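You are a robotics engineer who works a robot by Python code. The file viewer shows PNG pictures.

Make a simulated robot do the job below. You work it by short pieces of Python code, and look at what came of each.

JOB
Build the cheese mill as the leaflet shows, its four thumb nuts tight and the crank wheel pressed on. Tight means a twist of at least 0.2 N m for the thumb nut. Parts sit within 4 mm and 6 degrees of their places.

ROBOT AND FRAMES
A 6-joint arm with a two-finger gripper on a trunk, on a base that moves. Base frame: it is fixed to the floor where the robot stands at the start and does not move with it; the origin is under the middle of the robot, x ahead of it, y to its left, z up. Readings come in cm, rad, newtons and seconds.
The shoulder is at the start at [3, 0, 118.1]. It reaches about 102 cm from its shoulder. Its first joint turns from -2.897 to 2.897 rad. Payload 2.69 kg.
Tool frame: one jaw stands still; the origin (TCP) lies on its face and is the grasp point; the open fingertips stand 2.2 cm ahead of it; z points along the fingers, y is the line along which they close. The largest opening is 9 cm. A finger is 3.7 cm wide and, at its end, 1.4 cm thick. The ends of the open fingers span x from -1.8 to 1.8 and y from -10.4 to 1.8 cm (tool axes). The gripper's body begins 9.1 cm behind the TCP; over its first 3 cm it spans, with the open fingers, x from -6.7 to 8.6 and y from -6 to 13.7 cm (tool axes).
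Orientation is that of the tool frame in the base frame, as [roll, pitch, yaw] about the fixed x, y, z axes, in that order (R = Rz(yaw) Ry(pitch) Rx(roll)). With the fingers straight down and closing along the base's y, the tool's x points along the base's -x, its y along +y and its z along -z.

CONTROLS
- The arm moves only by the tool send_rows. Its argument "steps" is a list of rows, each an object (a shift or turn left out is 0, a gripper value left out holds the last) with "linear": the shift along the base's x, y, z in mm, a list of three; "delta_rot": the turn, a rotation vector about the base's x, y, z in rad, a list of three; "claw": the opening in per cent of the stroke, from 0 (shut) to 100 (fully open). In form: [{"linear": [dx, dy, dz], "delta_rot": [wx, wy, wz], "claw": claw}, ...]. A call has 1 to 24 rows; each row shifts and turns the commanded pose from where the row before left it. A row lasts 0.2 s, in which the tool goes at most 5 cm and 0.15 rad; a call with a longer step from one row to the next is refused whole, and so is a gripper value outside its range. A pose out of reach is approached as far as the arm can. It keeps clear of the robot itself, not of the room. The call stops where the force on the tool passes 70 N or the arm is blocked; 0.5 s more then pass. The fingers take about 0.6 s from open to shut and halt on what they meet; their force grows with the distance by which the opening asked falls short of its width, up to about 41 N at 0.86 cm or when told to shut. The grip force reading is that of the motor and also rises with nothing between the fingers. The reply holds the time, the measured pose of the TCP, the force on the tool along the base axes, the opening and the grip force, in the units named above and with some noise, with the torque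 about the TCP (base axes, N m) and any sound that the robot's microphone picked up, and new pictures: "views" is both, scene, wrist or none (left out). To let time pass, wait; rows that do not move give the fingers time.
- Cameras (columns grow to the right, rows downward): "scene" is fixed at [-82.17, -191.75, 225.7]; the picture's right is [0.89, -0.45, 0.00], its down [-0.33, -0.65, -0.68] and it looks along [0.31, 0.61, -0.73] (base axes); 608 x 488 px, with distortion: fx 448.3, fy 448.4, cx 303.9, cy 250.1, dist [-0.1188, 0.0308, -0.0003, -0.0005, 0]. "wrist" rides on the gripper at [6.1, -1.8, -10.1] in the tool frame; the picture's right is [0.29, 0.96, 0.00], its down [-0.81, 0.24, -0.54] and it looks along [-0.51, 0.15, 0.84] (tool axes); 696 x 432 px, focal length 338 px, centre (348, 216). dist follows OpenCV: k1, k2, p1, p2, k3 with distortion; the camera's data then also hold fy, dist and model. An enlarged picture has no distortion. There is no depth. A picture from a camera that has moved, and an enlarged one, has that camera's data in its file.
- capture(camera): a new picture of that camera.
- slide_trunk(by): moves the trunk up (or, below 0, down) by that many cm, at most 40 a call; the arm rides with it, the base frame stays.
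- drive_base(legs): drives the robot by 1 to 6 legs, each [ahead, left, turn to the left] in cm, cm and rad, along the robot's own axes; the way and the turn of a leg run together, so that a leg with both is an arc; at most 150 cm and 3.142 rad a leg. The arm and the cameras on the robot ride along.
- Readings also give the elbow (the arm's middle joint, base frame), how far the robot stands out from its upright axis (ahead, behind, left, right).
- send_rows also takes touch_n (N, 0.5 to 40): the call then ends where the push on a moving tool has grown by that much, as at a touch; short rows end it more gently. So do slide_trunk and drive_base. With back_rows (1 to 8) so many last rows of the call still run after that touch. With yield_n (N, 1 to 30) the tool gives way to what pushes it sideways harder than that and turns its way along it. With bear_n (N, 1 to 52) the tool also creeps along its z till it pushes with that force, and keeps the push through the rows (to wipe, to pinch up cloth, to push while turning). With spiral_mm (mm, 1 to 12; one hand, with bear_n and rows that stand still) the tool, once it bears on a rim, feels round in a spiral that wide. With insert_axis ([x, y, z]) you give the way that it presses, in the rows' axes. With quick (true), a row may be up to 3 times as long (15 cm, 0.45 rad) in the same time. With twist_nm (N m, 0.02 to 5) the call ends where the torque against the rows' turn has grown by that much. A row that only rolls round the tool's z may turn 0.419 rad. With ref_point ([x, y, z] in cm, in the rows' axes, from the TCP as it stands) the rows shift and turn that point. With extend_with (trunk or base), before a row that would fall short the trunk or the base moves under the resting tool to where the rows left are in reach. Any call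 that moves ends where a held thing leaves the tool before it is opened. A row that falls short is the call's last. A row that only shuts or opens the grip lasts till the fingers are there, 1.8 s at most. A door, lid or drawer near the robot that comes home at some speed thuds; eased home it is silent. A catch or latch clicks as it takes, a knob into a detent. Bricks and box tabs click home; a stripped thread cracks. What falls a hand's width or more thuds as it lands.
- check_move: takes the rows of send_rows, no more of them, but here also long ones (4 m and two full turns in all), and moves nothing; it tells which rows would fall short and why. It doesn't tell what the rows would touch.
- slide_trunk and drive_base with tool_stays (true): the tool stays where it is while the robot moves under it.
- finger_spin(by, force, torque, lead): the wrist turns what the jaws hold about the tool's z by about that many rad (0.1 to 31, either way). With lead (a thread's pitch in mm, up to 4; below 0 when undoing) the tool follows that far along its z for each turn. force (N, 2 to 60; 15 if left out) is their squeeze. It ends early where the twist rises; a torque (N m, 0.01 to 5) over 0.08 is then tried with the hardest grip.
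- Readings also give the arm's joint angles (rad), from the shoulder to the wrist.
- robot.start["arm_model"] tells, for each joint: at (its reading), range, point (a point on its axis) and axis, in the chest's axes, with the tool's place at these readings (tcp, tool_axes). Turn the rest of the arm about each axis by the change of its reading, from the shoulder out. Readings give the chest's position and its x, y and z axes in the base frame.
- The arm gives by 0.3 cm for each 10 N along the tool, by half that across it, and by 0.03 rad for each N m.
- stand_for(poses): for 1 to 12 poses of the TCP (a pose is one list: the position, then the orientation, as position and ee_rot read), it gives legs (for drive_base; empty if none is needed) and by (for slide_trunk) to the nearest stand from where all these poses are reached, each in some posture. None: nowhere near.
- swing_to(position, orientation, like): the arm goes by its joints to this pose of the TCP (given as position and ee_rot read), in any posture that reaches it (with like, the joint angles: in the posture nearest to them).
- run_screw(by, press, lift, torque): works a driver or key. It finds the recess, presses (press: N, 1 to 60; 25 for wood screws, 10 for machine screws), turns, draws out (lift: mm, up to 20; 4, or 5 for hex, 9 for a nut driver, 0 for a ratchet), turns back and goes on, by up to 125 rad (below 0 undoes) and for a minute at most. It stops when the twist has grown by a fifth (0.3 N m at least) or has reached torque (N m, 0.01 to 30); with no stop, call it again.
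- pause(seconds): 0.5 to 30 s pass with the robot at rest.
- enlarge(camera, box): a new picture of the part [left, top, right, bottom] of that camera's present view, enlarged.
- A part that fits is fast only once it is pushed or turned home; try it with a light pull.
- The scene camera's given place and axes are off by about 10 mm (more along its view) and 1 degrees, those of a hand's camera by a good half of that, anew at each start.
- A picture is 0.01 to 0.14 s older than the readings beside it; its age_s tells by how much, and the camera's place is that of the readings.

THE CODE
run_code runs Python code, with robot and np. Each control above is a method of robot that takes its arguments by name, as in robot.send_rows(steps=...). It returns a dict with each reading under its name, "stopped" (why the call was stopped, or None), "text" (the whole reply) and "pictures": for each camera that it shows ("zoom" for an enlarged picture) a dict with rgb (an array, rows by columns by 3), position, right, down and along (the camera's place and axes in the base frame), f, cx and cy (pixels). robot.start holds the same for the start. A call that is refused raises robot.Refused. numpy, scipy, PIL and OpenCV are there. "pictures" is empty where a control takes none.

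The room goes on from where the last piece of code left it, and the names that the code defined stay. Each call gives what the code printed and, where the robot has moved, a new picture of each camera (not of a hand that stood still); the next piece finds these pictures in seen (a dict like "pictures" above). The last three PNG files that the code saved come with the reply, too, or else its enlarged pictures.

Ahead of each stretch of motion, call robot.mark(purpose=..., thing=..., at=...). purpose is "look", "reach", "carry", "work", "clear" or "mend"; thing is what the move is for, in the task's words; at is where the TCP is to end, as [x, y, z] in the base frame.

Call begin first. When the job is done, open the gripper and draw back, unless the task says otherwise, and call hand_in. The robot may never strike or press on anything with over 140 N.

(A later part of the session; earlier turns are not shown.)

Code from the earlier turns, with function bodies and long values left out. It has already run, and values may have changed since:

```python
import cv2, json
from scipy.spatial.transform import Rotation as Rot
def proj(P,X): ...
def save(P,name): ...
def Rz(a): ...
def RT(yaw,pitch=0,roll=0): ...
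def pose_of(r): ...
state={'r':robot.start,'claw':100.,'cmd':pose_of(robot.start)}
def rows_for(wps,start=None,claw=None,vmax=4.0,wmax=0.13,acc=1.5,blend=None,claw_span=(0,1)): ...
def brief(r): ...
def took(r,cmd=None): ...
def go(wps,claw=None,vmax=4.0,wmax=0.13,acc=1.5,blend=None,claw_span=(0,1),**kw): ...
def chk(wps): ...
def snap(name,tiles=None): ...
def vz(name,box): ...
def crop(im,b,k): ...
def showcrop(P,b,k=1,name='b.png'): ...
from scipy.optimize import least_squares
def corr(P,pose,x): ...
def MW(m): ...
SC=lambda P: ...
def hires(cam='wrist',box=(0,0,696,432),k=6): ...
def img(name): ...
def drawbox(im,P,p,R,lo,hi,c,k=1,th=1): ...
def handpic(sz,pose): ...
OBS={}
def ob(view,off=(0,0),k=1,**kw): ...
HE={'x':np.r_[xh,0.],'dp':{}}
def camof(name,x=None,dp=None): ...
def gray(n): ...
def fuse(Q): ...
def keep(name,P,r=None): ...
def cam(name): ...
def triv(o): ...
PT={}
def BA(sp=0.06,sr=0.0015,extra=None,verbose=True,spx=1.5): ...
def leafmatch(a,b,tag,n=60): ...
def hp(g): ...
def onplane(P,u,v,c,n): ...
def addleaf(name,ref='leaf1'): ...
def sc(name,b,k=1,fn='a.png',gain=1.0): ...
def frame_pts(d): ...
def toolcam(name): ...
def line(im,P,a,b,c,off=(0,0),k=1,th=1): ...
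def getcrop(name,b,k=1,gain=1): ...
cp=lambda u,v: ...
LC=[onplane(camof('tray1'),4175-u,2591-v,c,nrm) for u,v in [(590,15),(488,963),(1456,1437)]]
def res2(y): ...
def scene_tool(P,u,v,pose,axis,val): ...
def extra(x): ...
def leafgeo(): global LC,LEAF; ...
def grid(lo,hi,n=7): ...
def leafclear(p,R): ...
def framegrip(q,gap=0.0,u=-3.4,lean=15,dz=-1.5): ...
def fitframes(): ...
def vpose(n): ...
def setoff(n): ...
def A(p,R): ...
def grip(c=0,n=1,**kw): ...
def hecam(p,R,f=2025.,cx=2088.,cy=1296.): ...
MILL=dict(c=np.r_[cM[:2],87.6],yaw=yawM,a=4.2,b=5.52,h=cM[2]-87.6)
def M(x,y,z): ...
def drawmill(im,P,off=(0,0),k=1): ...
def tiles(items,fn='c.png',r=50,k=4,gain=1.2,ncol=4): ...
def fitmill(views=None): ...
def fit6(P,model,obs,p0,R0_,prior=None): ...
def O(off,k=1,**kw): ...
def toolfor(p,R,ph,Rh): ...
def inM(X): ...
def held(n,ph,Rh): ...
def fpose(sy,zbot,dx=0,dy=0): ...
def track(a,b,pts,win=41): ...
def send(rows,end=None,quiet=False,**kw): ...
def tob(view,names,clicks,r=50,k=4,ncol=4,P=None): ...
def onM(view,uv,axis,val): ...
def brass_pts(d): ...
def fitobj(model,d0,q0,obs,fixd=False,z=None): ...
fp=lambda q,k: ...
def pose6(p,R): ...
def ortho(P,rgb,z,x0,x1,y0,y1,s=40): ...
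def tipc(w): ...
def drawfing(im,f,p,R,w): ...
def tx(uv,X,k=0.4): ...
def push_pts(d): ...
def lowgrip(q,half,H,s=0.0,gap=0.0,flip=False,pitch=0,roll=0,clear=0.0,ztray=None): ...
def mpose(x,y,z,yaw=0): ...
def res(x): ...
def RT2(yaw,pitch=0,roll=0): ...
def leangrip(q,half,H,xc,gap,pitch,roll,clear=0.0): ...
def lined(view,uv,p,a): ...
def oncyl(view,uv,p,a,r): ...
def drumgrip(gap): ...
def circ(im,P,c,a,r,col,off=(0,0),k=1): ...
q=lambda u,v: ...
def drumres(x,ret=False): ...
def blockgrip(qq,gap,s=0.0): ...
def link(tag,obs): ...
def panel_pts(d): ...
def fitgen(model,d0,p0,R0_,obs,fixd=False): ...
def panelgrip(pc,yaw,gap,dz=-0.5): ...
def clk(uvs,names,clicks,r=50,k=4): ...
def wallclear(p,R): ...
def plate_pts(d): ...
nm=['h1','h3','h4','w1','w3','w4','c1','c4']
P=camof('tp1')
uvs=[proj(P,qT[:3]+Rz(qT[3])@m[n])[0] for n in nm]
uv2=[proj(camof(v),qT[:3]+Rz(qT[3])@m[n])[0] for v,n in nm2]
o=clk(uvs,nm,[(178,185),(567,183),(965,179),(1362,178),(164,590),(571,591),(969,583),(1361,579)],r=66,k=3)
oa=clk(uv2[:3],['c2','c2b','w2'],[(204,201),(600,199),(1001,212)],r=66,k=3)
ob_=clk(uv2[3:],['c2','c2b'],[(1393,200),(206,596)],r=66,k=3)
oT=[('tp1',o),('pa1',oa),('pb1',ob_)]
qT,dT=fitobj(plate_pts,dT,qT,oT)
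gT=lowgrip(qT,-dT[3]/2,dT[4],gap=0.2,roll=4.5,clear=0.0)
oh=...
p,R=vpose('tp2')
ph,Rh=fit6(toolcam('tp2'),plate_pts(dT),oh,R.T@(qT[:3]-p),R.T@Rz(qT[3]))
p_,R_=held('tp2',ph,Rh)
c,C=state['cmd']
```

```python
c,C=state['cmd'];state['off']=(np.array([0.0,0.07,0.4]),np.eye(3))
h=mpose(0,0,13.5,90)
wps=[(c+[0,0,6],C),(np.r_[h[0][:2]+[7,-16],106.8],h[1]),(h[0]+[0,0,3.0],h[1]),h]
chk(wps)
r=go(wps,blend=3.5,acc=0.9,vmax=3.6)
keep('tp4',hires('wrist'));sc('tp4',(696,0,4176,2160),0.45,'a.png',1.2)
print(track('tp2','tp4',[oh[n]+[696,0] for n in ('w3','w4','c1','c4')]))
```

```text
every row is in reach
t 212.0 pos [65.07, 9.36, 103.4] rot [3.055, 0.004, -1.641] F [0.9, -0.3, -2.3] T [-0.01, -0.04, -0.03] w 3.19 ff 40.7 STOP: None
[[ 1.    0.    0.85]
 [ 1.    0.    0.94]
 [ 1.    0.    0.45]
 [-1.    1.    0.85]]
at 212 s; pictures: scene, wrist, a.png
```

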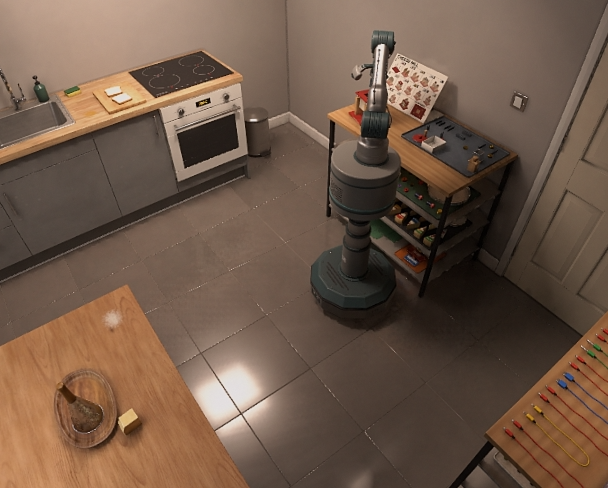

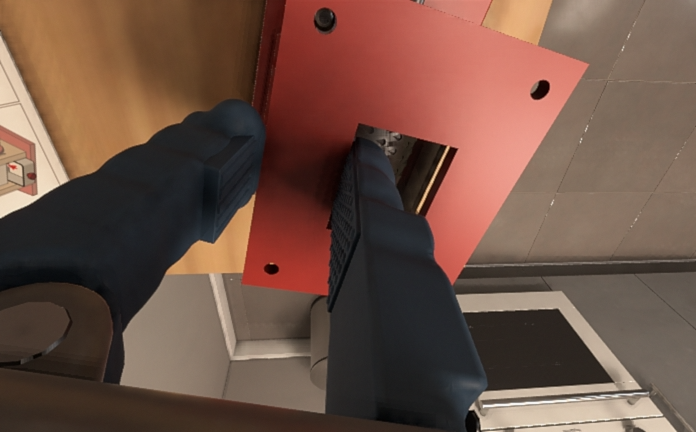

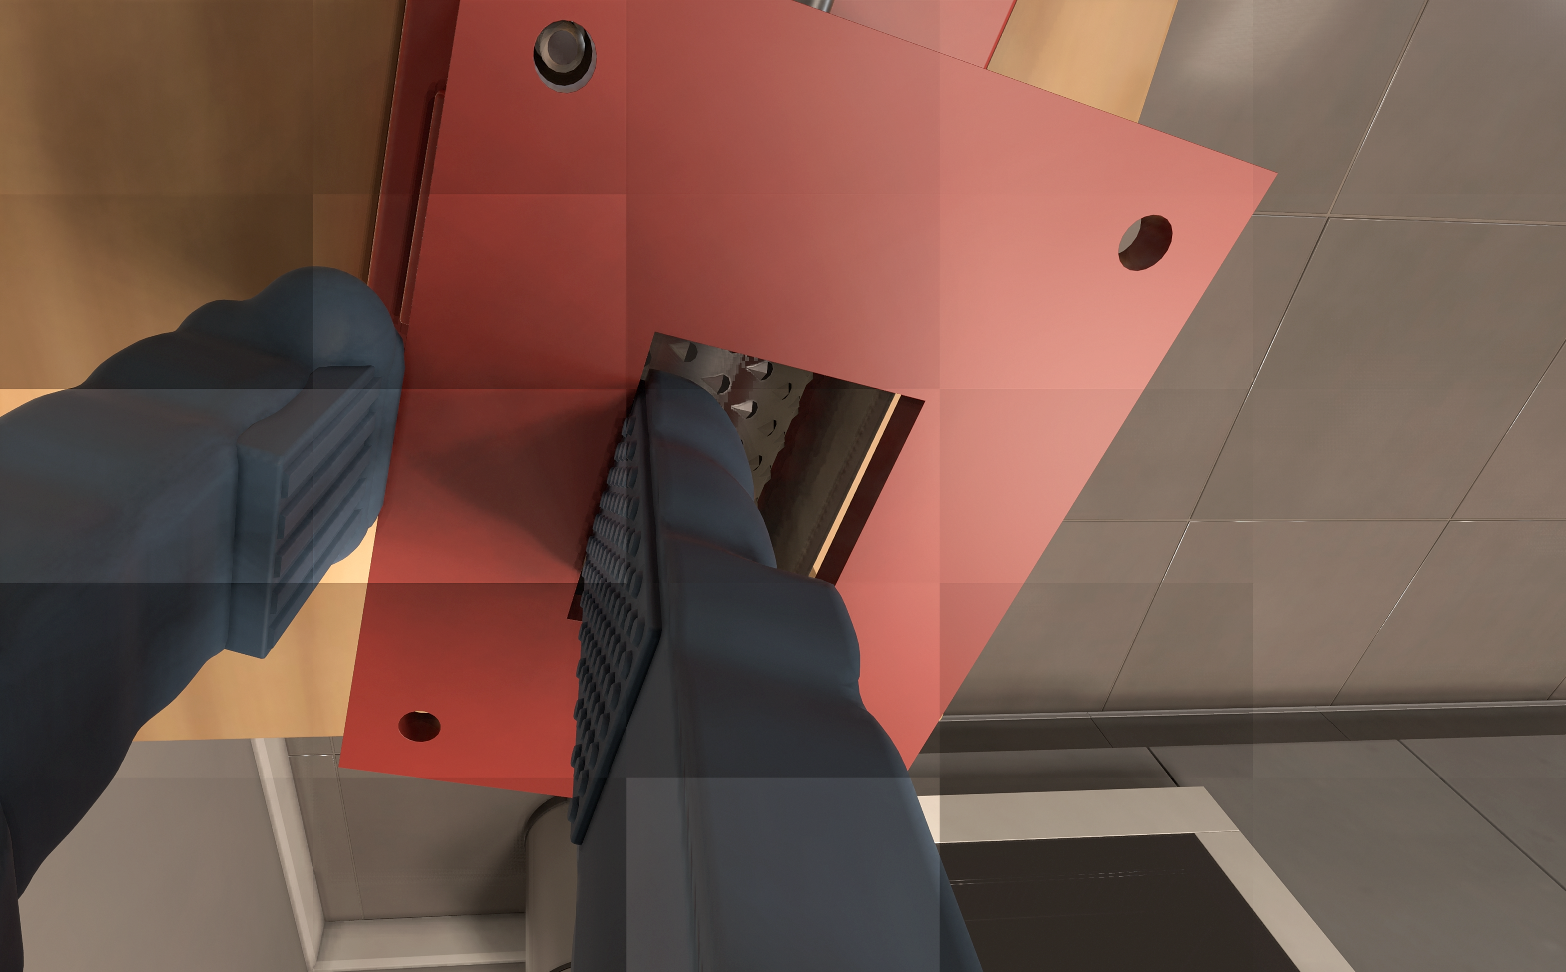

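```python
sc('tp4',(1830,0,2070,240),4,'a.png',1.4)
print(proj(camof('tp4'),PT['tBR']))
```

```text
[[1958.799  102.47 ]]
at 212 s; pictures: a.png
```

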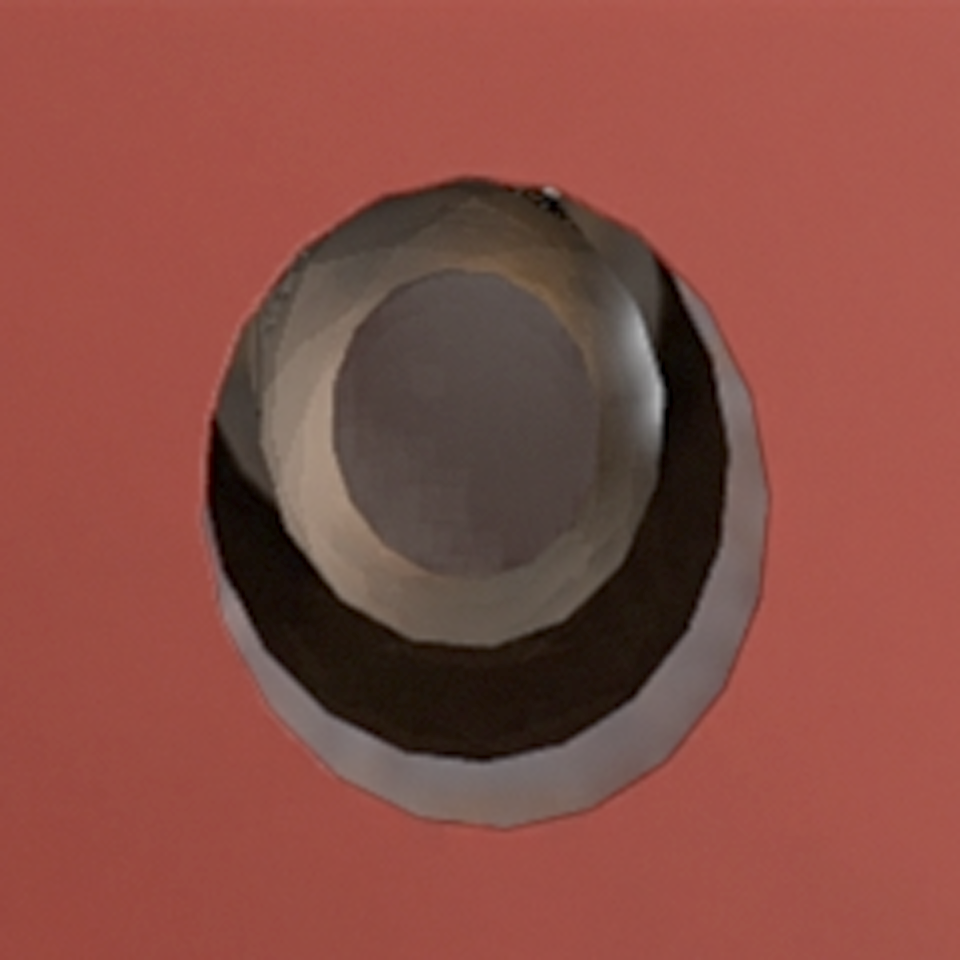

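```python
ob('tp4',(1830,0),4,tBR=(466,423))
BA(extra=extra,verbose=False);print(HE['dp']['tp4']);M0=dict(MILL);fitmill()
oh4=dict(O((696,0),0.45,h4=(1145,242.5),h1=(419.8,726),w3=(654.4,332),w4=(925.3,401),w1=(566.4,618),c1=(339.4,766),c4=(1277.5,173.4)));oh4['h3']=np.array([1830+486/4,502/4])
ph,Rh=fit6(toolcam('tp4'),plate_pts(dT),oh4,ph,Rh)
p_,R_=held('tp4',ph,Rh);print(inM(p_),Rot.from_matrix(Rz(MILL['yaw']+90).T@R_).as_rotvec(degrees=True))
for n in ('h1b','h2b','h3b','h4b'): print(n,inM(p_+R_@plate_pts(dT)[n]))
for n in ('tBL','tFL','tBR','tFR'): print(n,inM(PT[n]))
print(onM('tp4',OBS['tBR']['tp4'],2,12.92))
setoff('tp4')
```

```text
[-0.054 -0.027  0.001 -0.     0.    -0.   ]
mill [62.707  9.534 87.699 -4.294  4.199  5.5   12.925] 1.0151056995504446
fit 0.7522385420809918 1.7250232232227063
[-0.017  0.008 13.407] [ 0.084 -0.302  0.305]
h1b [ 4.154  5.53  13.429]
h2b [-4.246  5.486 13.442]
h3b [ 4.212 -5.469 13.371]
h4b [-4.187 -5.514 13.384]
tBL [ 4.211  5.511 12.912]
tFL [-4.187  5.507 12.901]
tBR [ 4.2   -5.492 12.922]
tFR [-4.207 -5.503 12.953]
[ 4.201 -5.492 12.92 ]
cmd-actual [0.003 0.057 0.5  ] [-0.004 -0.001 -0.005]
at 212 s; pictures: none, as the robot has not moved
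```

```python
state['off']=(np.array([0.0,0.06,0.45]),Rot.from_rotvec([-0.002,0,-0.003]).as_matrix())
tp=mpose(0,0,11.4,90)[0]
robot.mark(purpose='carry',thing='top plate',at=[float(a) for a in tp])
r=go([mpose(0,0,13.2,90),mpose(0,0,10.9,90)],vmax=0.3,acc=0.15,blend=0.05,touch_n=4)
p,R=pose_of(r);print(inM(p+R@ph))
keep('tp5',hires('wrist',(116,0,696,360)));sc('tp5',(0,0,3480,2160),0.45,'a.png',1.2)
print(track('tp2','tp5',[oh[n]+[696,0] for n in ('w3','w4','c1','c4')]))
```

```text
t 214.2 pos [65.15, 9.08, 101.86] rot [3.055, 0.004, -1.648] F [0.0, 0.9, -2.0] T [0.07, -0.05, 0.02] w 3.19 ff 41.1 STOP: stopped in row 9: the force on the tool changed by as much as was asked; the commanded pose now lies on the row's line, as far along as the tool got
[ 0.089 -0.203 11.892]
[[  1.     0.     0.85]
 [  1.     0.     0.94]
 [-25.     3.     0.44]
 [ -1.     2.     0.84]]
at 214 s; pictures: scene, wrist, a.png
```

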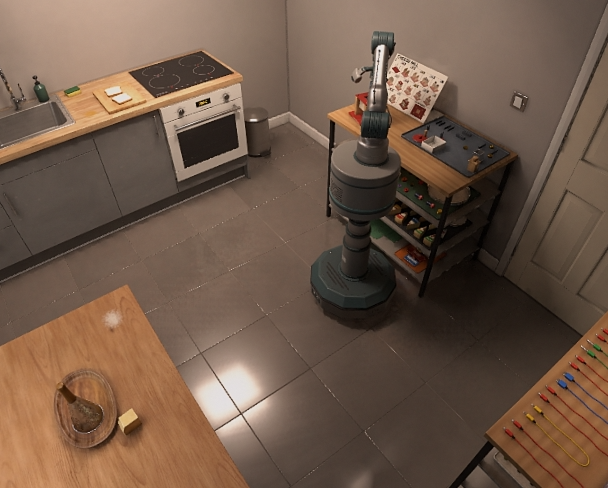

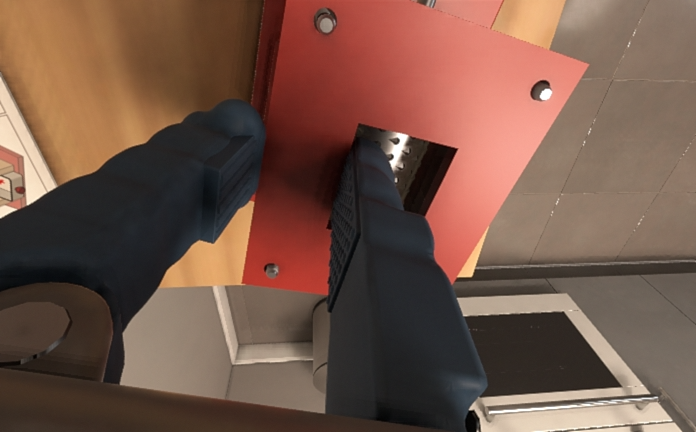

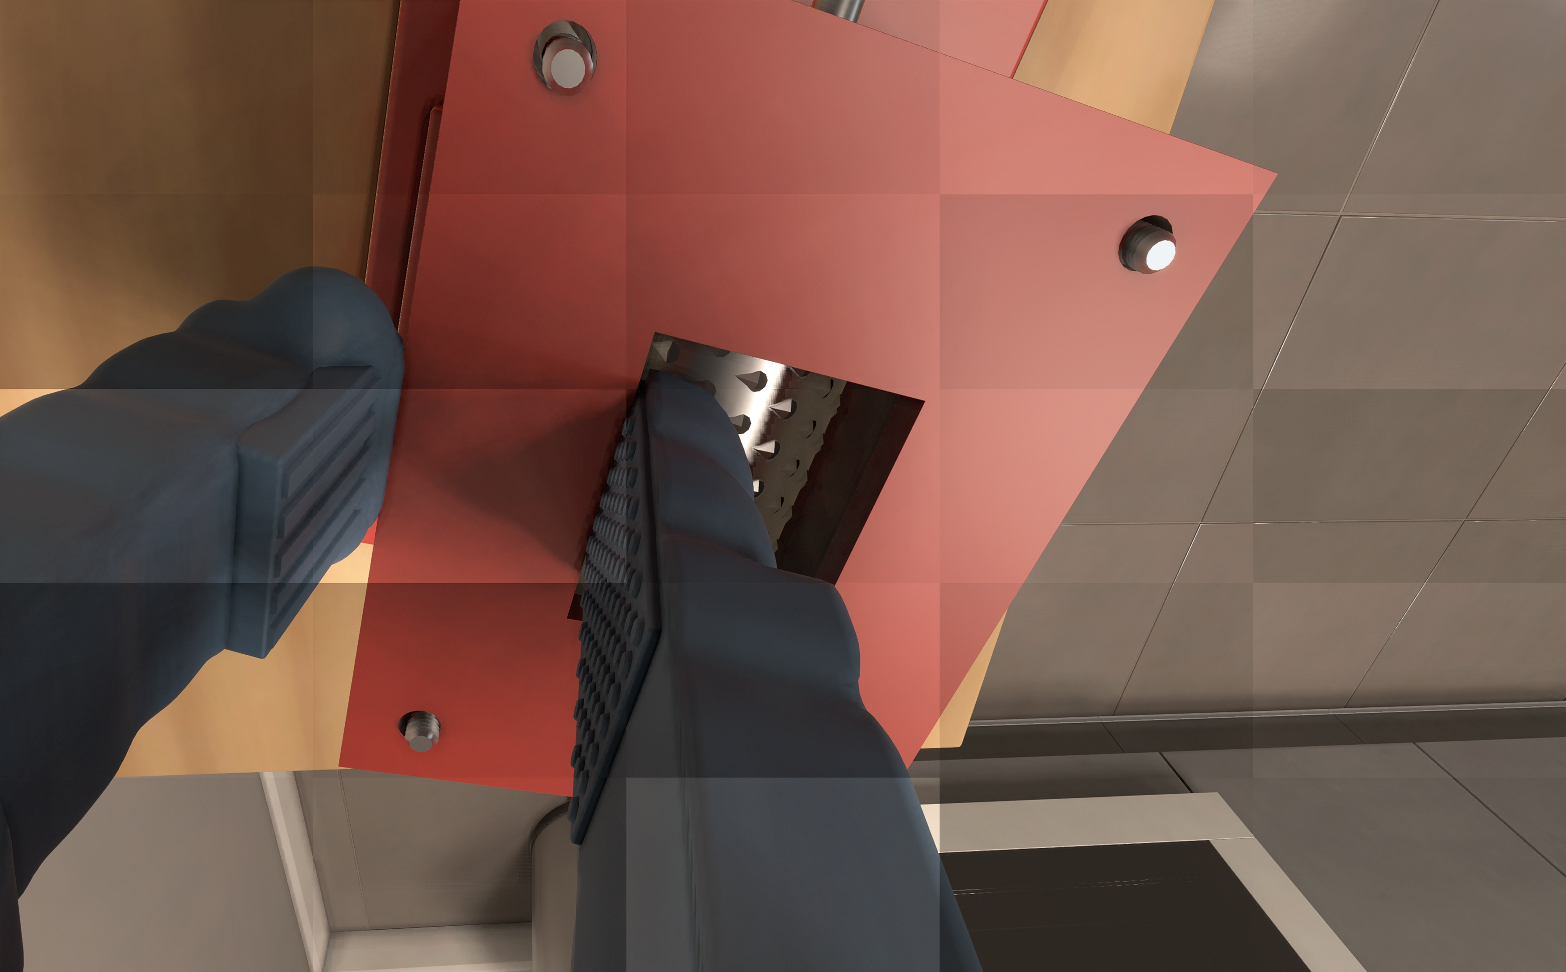

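```python
P=camof('tp5');ob('tp5',(0,0),0.45,tBR=(567.5,68.5),tFR=(1161,255),tBL=(420.5,743.5))
BA(extra=extra,verbose=False);print(HE['dp']['tp5'])
p_,R_=held('tp5',ph,Rh);print(inM(p_),Rot.from_matrix(Rz(MILL['yaw']+90).T@R_).as_rotvec(degrees=True))
rod={n:(sx*4.2,sy*5.5,0) for n,sx,sy in (('tBR',1,-1),('tFR',-1,-1),('tBL',1,1),('tFL',-1,1))}
for n in ('tBR','tFR','tBL'): print(n,onM('tp5',OBS[n]['tp5'],2,12.92))
for n in ('h1b','h2b','h3b','h4b'): print(n,inM(p_+R_@plate_pts(dT)[n]))
setoff('tp5')
sc('tp5',(1140,20,1380,260),4,'a.png',1.4)
```

```text
[ 0.002  0.064  0.033 -0.001  0.    -0.   ]
[ 0.048 -0.072 11.796] [ 0.116 -0.192 -0.123]
tBR [ 4.201 -5.5   12.92 ]
tFR [-4.218 -5.503 12.92 ]
tBL [ 4.204  5.515 12.92 ]
h1b [ 4.259  5.419 11.806]
h2b [-4.141  5.437 11.823]
h3b [ 4.236 -5.581 11.769]
h4b [-4.164 -5.563 11.786]
cmd-actual [-0.046  0.148  0.547] [-0.005 -0.002 -0.001]
at 214 s; pictures: a.png
```

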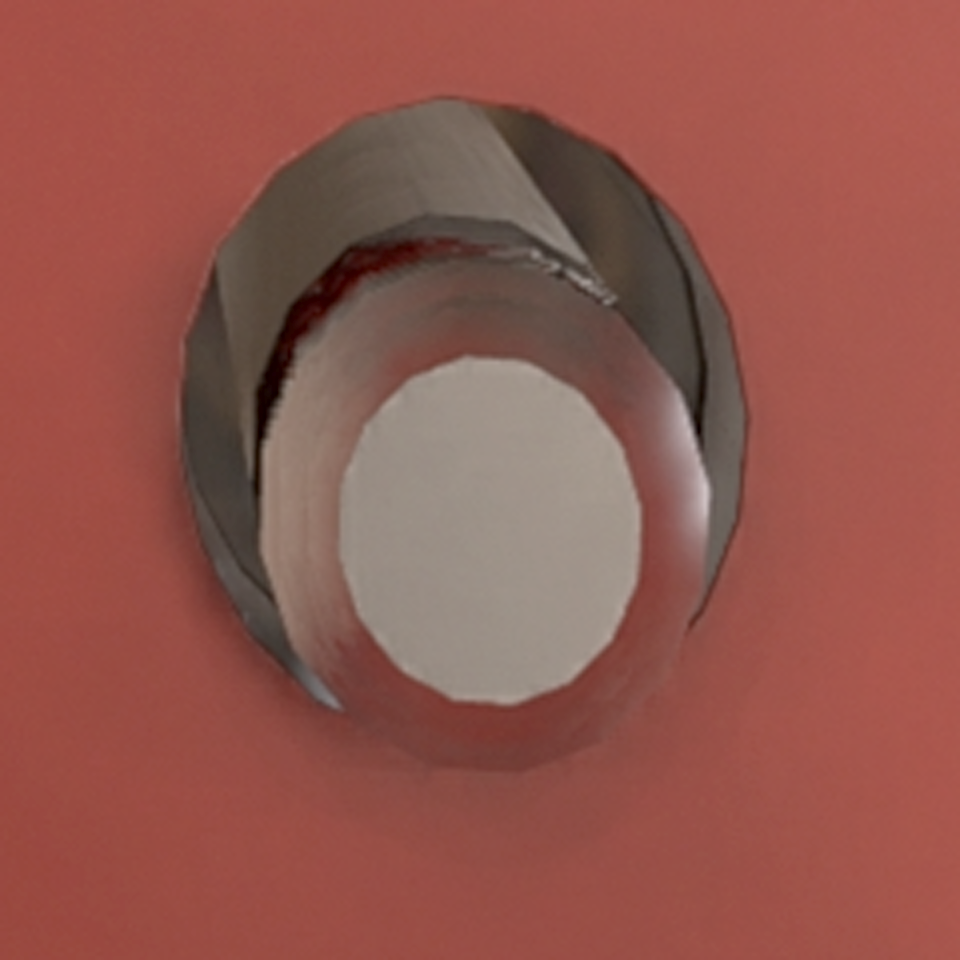

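```python
r=go([mpose(-0.01,0.02,11.86,90.05),mpose(-0.01,0.02,10.9,90.05)],vmax=0.2,acc=0.1,blend=0.0,touch_n=4.5)
p,R=pose_of(r);print(inM(p+R@ph))
keep('tp6',hires('wrist',(116,0,696,360)));sc('tp6',(0,0,3480,2160),0.45,'a.png',1.2)
```

```text
t 216.1 pos [65.1, 9.28, 101.46] rot [3.055, 0.002, -1.645] F [0.4, 0.0, -3.6] T [-0.02, -0.03, 0.02] w 3.19 ff 40.6 STOP: stopped in row 7: the force on the tool changed by as much as was asked; the commanded pose now lies on the row's line, as far along as the tool got
[ 0.024 -0.019 11.492]
at 216 s; pictures: scene, wrist, a.png
```

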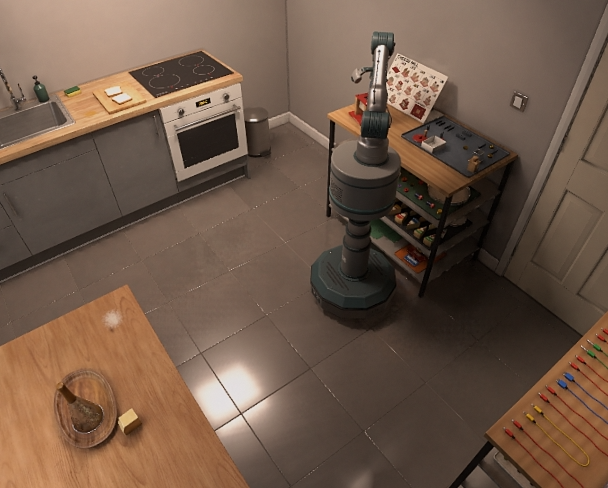

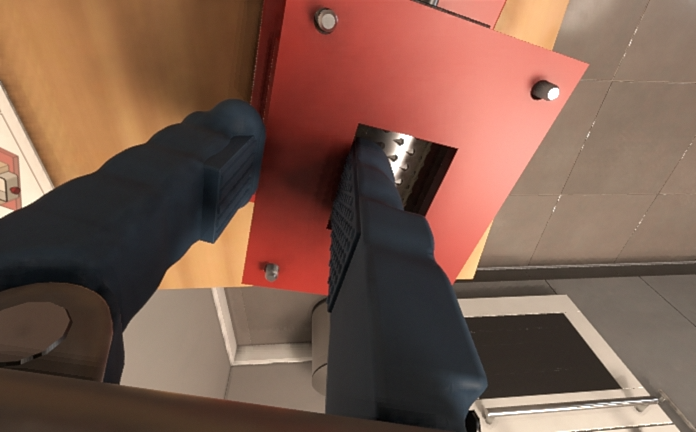

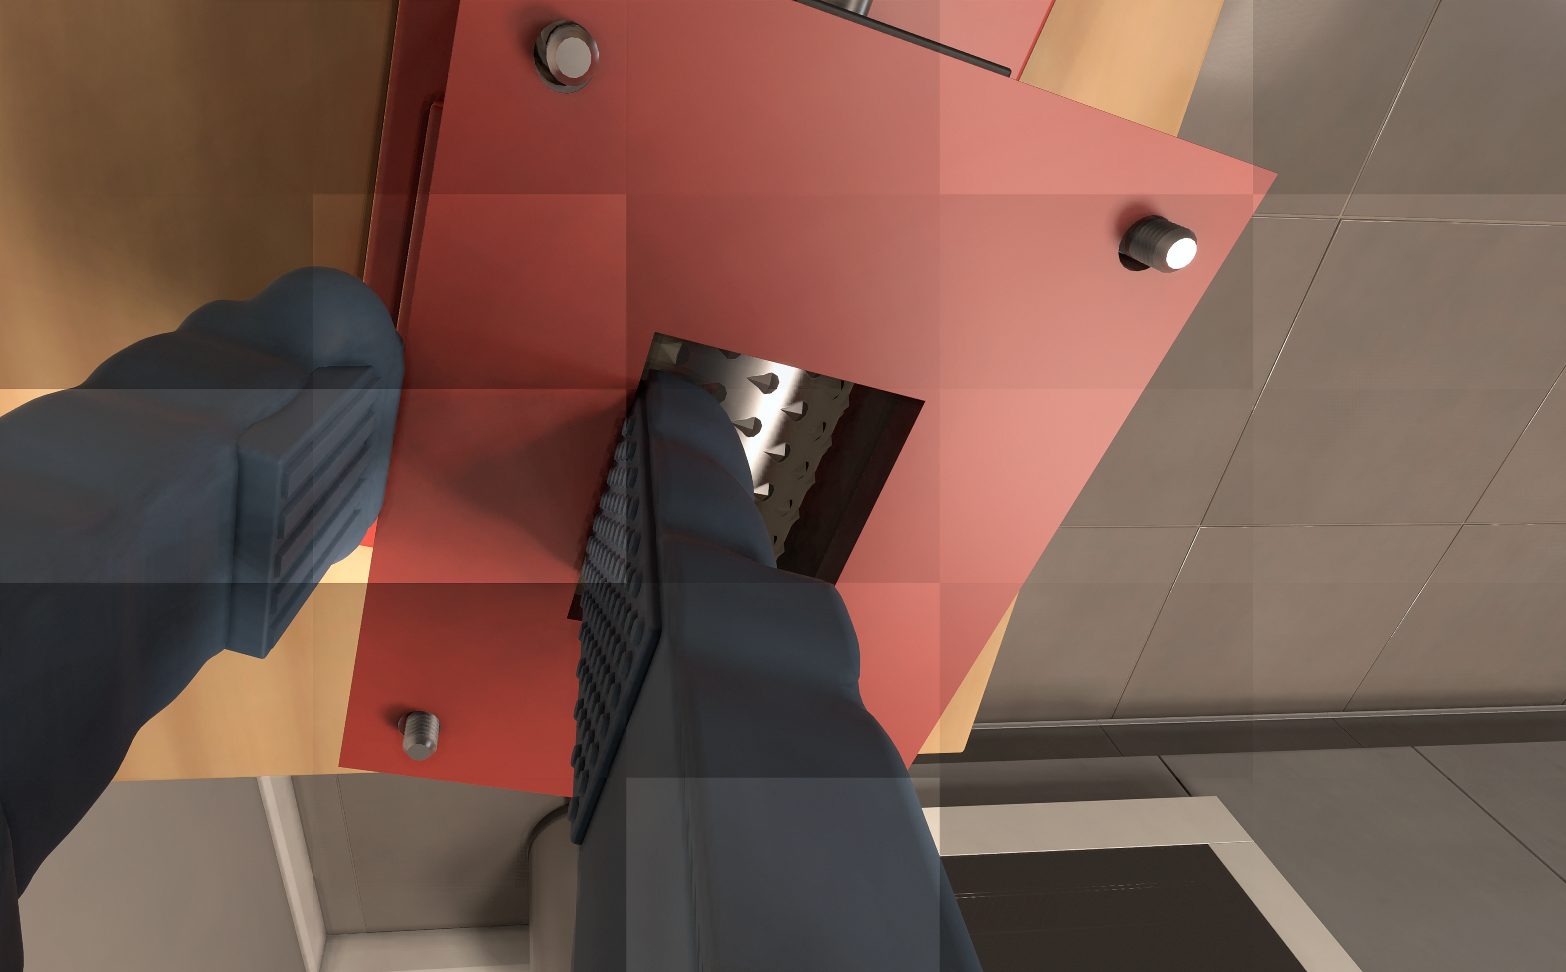

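```python
ob('tp6',(0,0),0.45,tBR=(573.5,58),tFR=(1181,253),tBL=(418.5,751))
BA(extra=extra,verbose=False);print(HE['dp']['tp6'])
p_,R_=held('tp6',ph,Rh);print(inM(p_),Rot.from_matrix(Rz(MILL['yaw']+90).T@R_).as_rotvec(degrees=True))
PL=inM(p_)
print(img('leaf1').shape,LC,[proj(camof('leaf1'),x)[0] for x in LC])
sc('leaf1',(0,0,img('leaf1').shape[1],img('leaf1').shape[0]),0.38,'a.png')
u=proj(camof('pb1'),PT['n1'])[0].astype(int);print(u);sc('pb1',(u[0]-260,max(0,u[1]-160),u[0]+220,u[1]+220),3,'b.png',1.4)
sc('tp6',(2400,400,2750,680),4,'c.png',1.4)
```

```text
[-0.003 -0.036 -0.011 -0.     0.     0.   ]
[ 0.047  0.061 11.466] [ 0.147 -0.145  0.074]
(2592, 4176, 3) [array([ 98.562,  33.647, 112.402]), array([83.843, 31.273, 86.496]), array([ 90.572, -10.262,  86.405]), array([105.291,  -7.887, 112.311])] [array([1946.332, 2417.055]), array([2223.93 , 1464.421]), array([873.302, 940.943]), array([ 313.59 , 2077.685])]
[3647  129]
at 216 s; pictures: a.png, b.png, c.png
```

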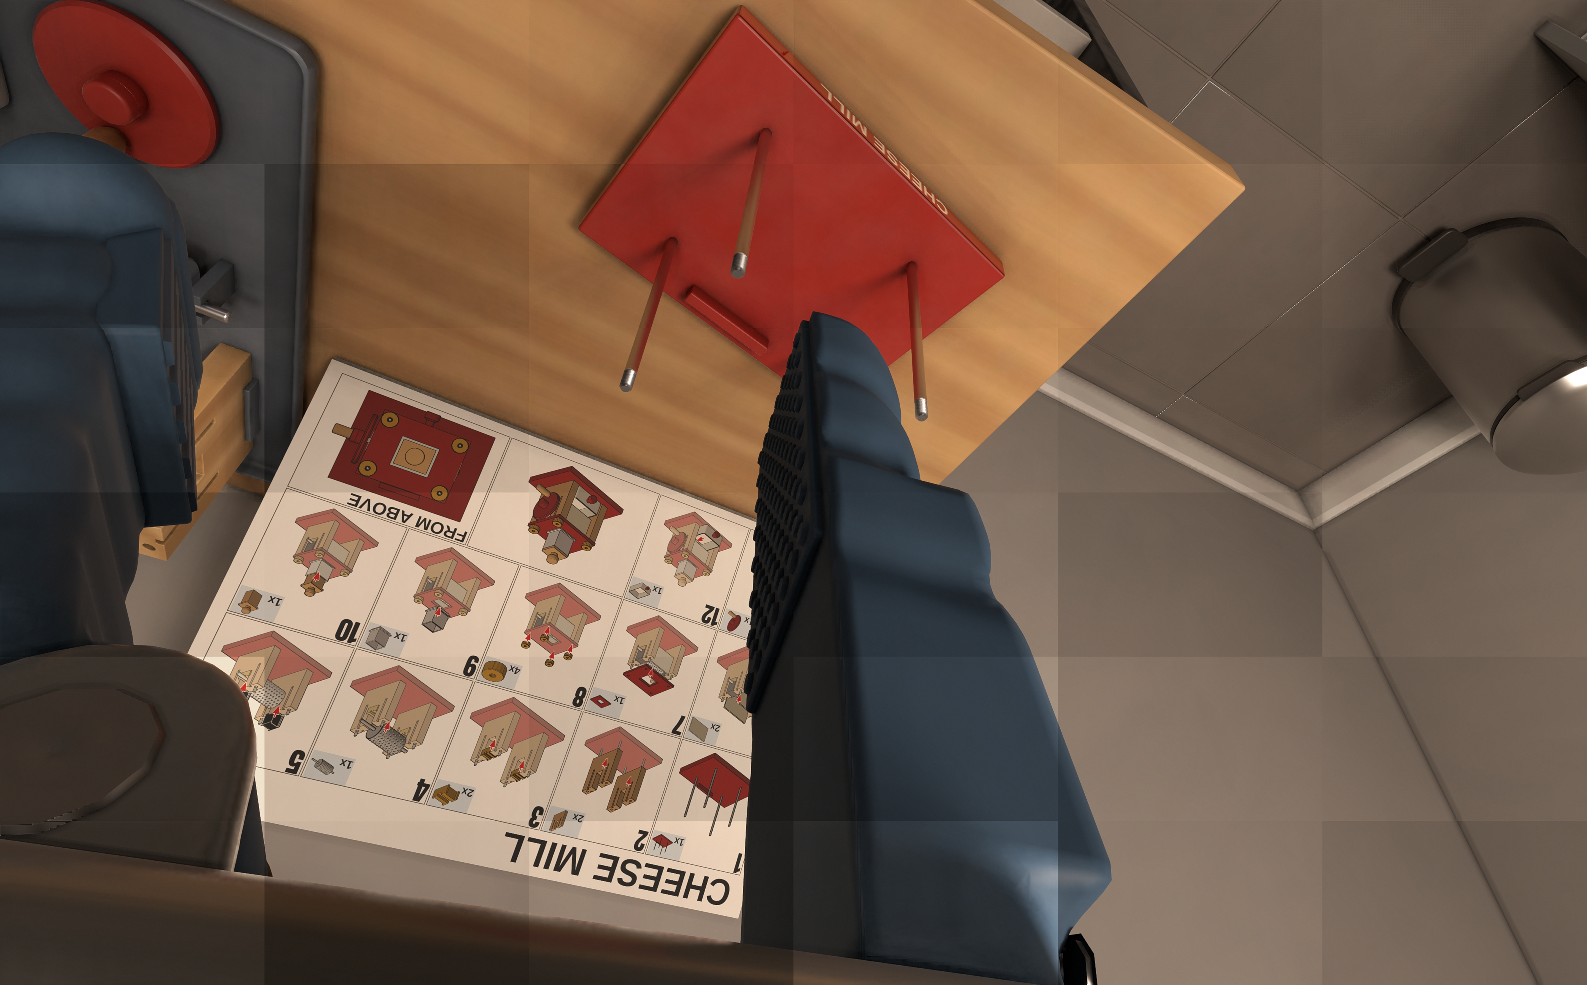

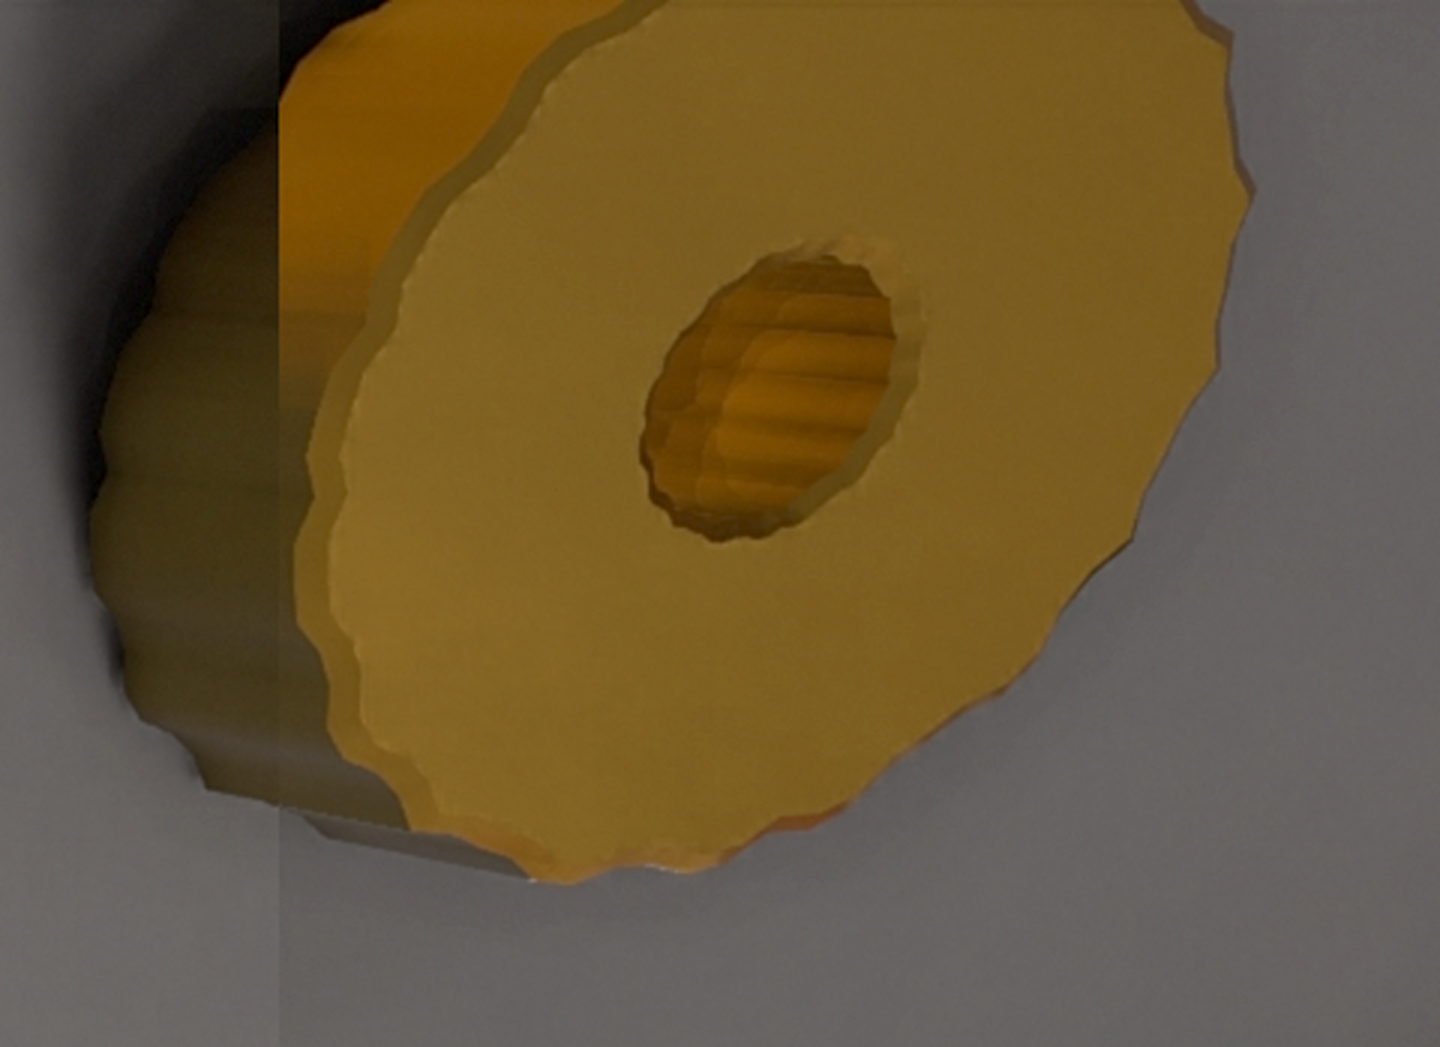

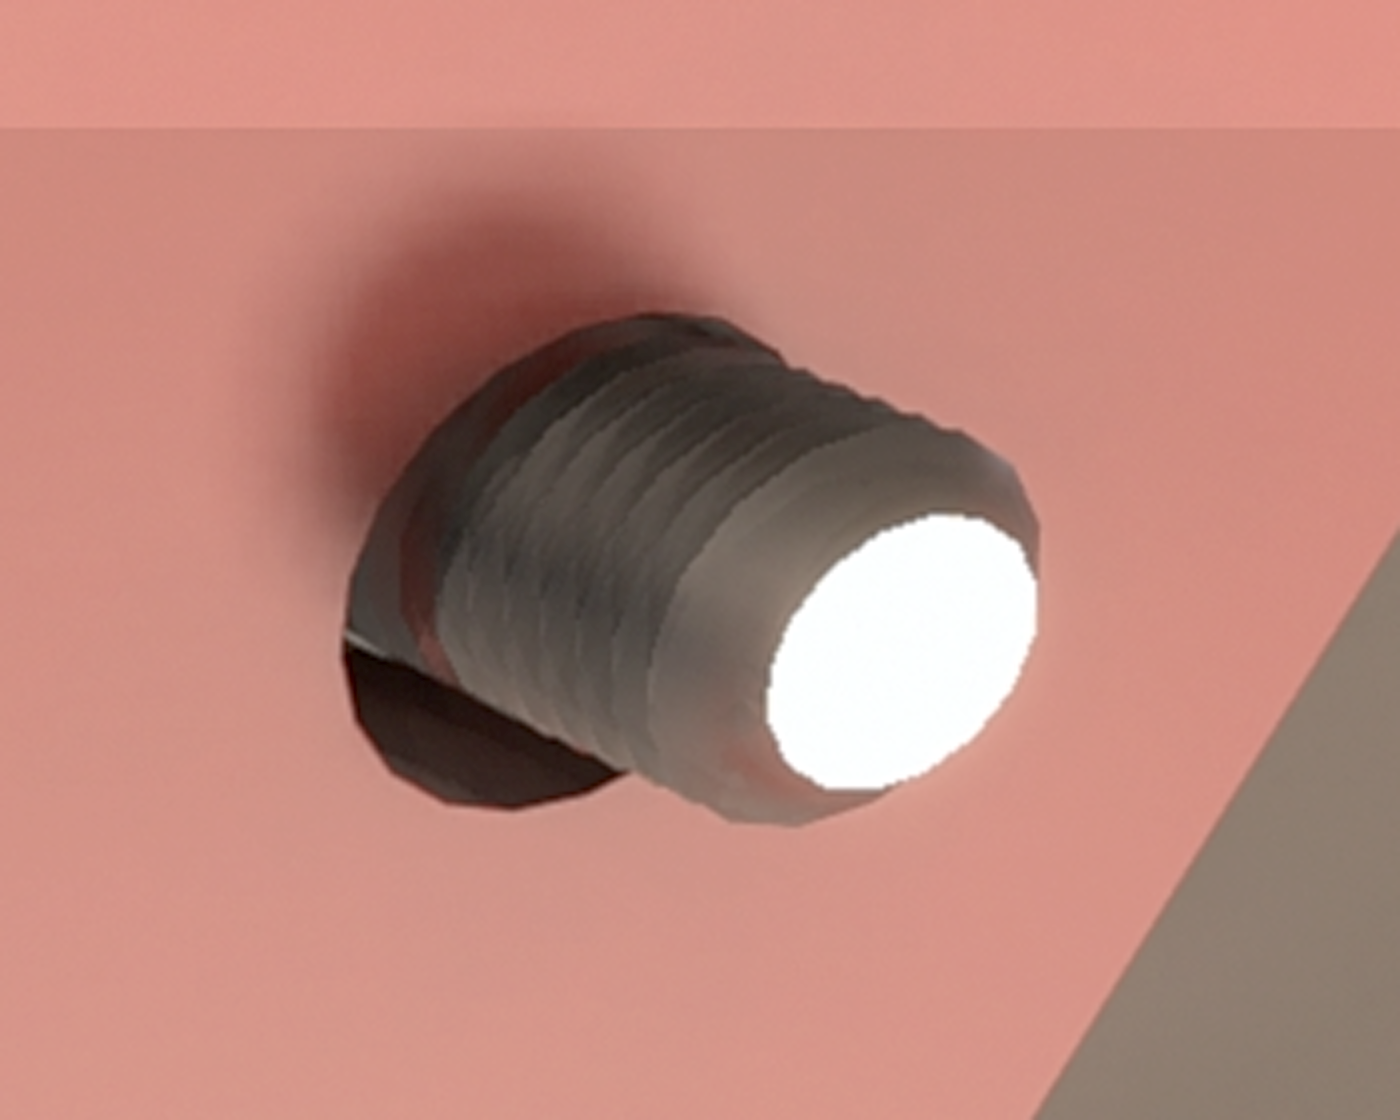

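```python
RN=1.25;HN=1.16
def nutgrip(n,yaw,gap=0.0,dz=0.0):
    R=RT(yaw);return np.r_[n[:2],86.25+2.2+dz]+R[:,1]*(RN+gap),R
c,C=state['cmd'];state['off']=(np.array([0.05,0.1,0.4]),np.eye(3))
yN=90
g=nutgrip(PT['n1'],yN,0.3);hv=(g[0]+[0,0,3.0],g[1])
robot.mark(purpose='clear',thing='top plate',at=[float(a) for a in c+[0,0,4]])
send([{'claw':45.},{'linear':[float(a) for a in C[:,1]*2.5+[0,0,1.0]]}])
c,C=state['cmd']
wps=[(c+[0,0,4.8],C),(np.r_[hv[0][:2]+[-5,8],101.5],hv[1]),A(hv[0]+[0,0,3],hv[1]),A(*hv)]
robot.mark(purpose='reach',thing='thumb nut',at=[float(a) for a in g[0]])
r=go(wps,claw=37,claw_span=(0.4,0.8),blend=2.5)
keep('n1a',hires('wrist'));sc('n1a',(0,0,4176,2592),0.38,'a.png',1.2)
Z=robot.enlarge(camera='scene',box=[335,80,395,130])['pictures']['zoom'];save(Z,'b.png')
```

```text
t 217.3 pos [64.75, 9.41, 101.59] rot [3.063, -0.004, -1.646] F [-0.3, 0.3, 0.1] T [-0.02, 0.03, 0.01] w 4.04 ff 0.0 STOP: None
t 222.4 pos [93.7, -42.75, 91.17] rot [3.138, 0.005, -1.568] F [1.2, 0.3, 0.0] T [0.0, 0.02, -0.02] w 3.36 ff 0.0 STOP: None
at 222 s; pictures: scene, wrist, a.png, b.png
```

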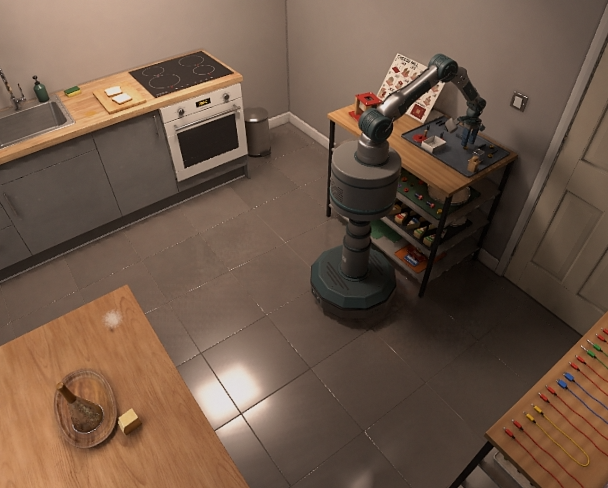

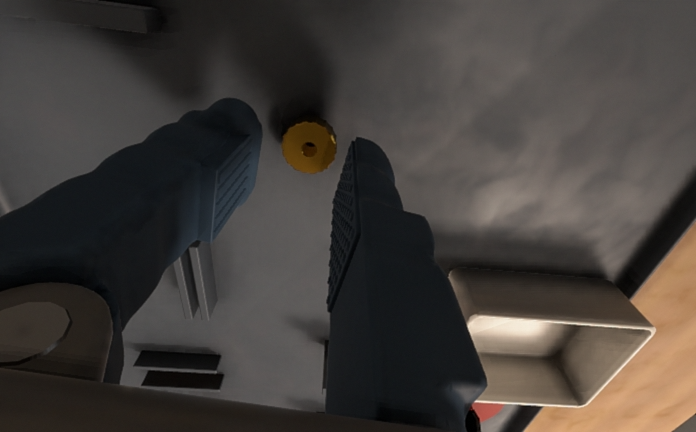

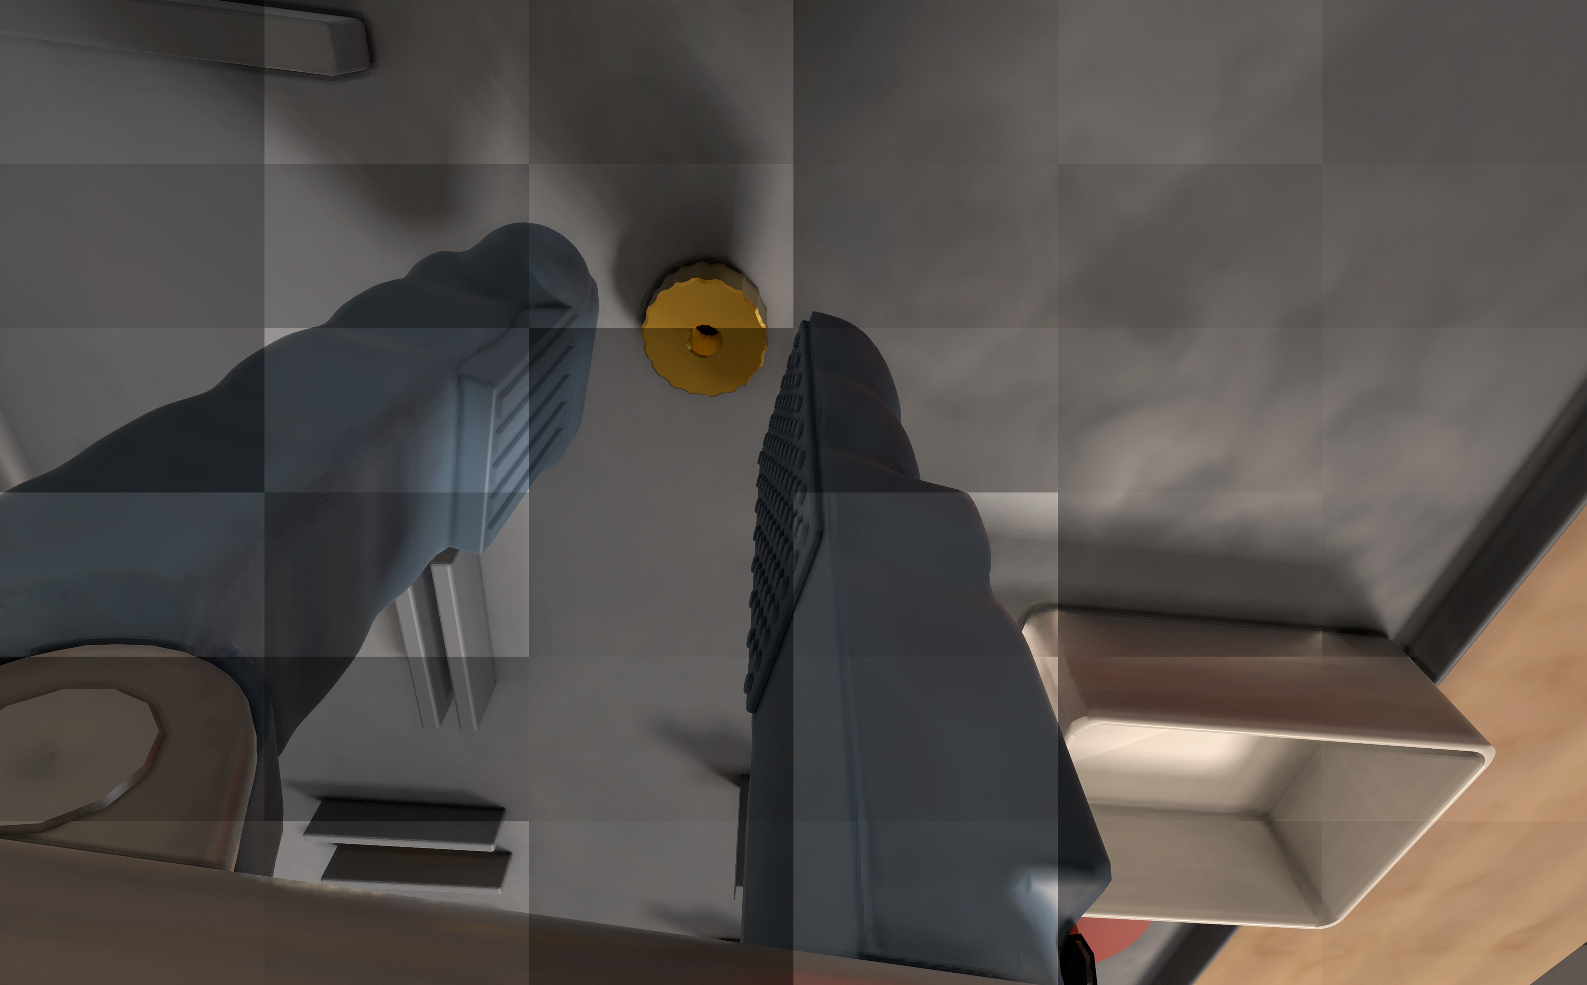

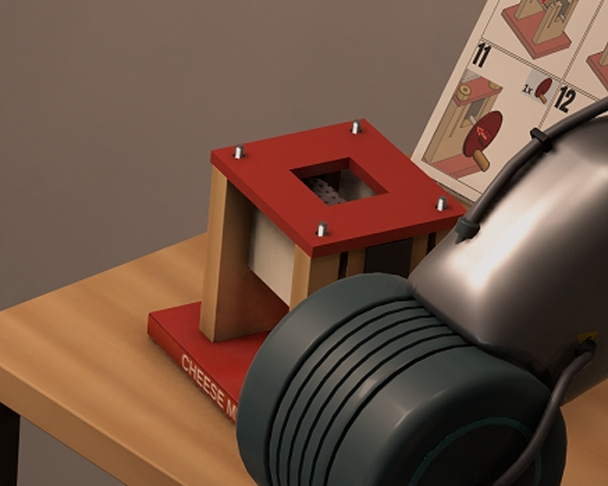

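```python
TT=np.linspace(0,2*np.pi,120,endpoint=False)
def ring(c,a,r):
    e1=np.cross(a,[0.3,1,0.2]);e1/=np.linalg.norm(e1);e2=np.cross(a,e1);return c+r*(np.outer(np.cos(TT),e1)+np.outer(np.sin(TT),e2))
def nutedge(view,uv,rad=300):
    x0,y0=max(int(uv[0])-rad,0),max(int(uv[1])-rad,0);im=np.array(img(view)[y0:y0+2*rad,x0:x0+2*rad]).astype(np.float32);im=cv2.GaussianBlur(im,(0,0),1)
    s=(im[...,1]-im[...,2])/(im[...,1]+im[...,2]+6)
    m=cv2.morphologyEx((s>0.17).astype(np.uint8),cv2.MORPH_OPEN,np.ones((5,5),np.uint8))
    cs,_=cv2.findContours(m,cv2.RETR_EXTERNAL,cv2.CHAIN_APPROX_NONE);c=max(cs,key=cv2.contourArea)[:,0].astype(float)+[x0,y0]
    return c[::6]
def polyd(H,pts):
    a=H;b=np.roll(H,-1,0);d=b-a;n=np.c_[d[:,1],-d[:,0]];n/=np.linalg.norm(n,axis=1)[:,None]+1e-12
    if ((H.mean(0)-a[0])@n[0])>0: n=-n
    return ((pts[:,None]-a[None])*n[None]).sum(2).max(1)
from scipy.spatial import ConvexHull
def nutsil(P,c,a,R_=None,H_=None):
    R_=R_ or RNs;H_=H_ or HN
    u=proj(P,np.r_[ring(c-a*0.05,a,R_),ring(c-a*(H_-0.03),a,R_)]);return u[ConvexHull(u).vertices]
def nutshow(view,P,c,a,fn='a.png',rad=300,k=2,pts=None):
    uv=proj(P,c)[0];x0,y0=max(int(uv[0])-rad,0),max(int(uv[1])-rad,0);im=getcrop(view,(x0,y0,x0+2*rad,y0+2*rad),k,1.4)
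    circ(im,P,c-a*0.05,a,RNs,(0,255,0),(x0,y0),k);circ(im,P,c-a*HN,a,RNs,(0,255,255),(x0,y0),k);circ(im,P,c,a,0.335,(0,255,0),(x0,y0),k)
    if pts is not None:
        for q in (pts-[x0,y0]+.5)*k-.5: cv2.circle(im,(int(q[0]),int(q[1])),1,(255,0,255),-1)
    save(im,fn);print('crop',x0,y0,k)
RNs=1.235;P=camof('n1a');E=nutedge('n1a',proj(P,PT['n1'])[0]);up=np.array([0,0,1.])
s=least_squares(lambda x:polyd(nutsil(P,np.r_[x[:2],87.41],up,x[2],x[3]),E),[*PT['n1'][:2],1.24,1.16],loss='soft_l1',f_scale=2,x_scale=0.01);print(s.x,np.abs(s.fun).mean(),PT['n1'])
nutshow('n1a',P,np.r_[s.x[:2],87.41],up,pts=E)
```

```text
[ 95.298 -42.751   1.259   1.186] 5.322663089607681 [ 95.362 -42.651  87.423]
crop 1552 598 2
at 222 s; pictures: a.png
```

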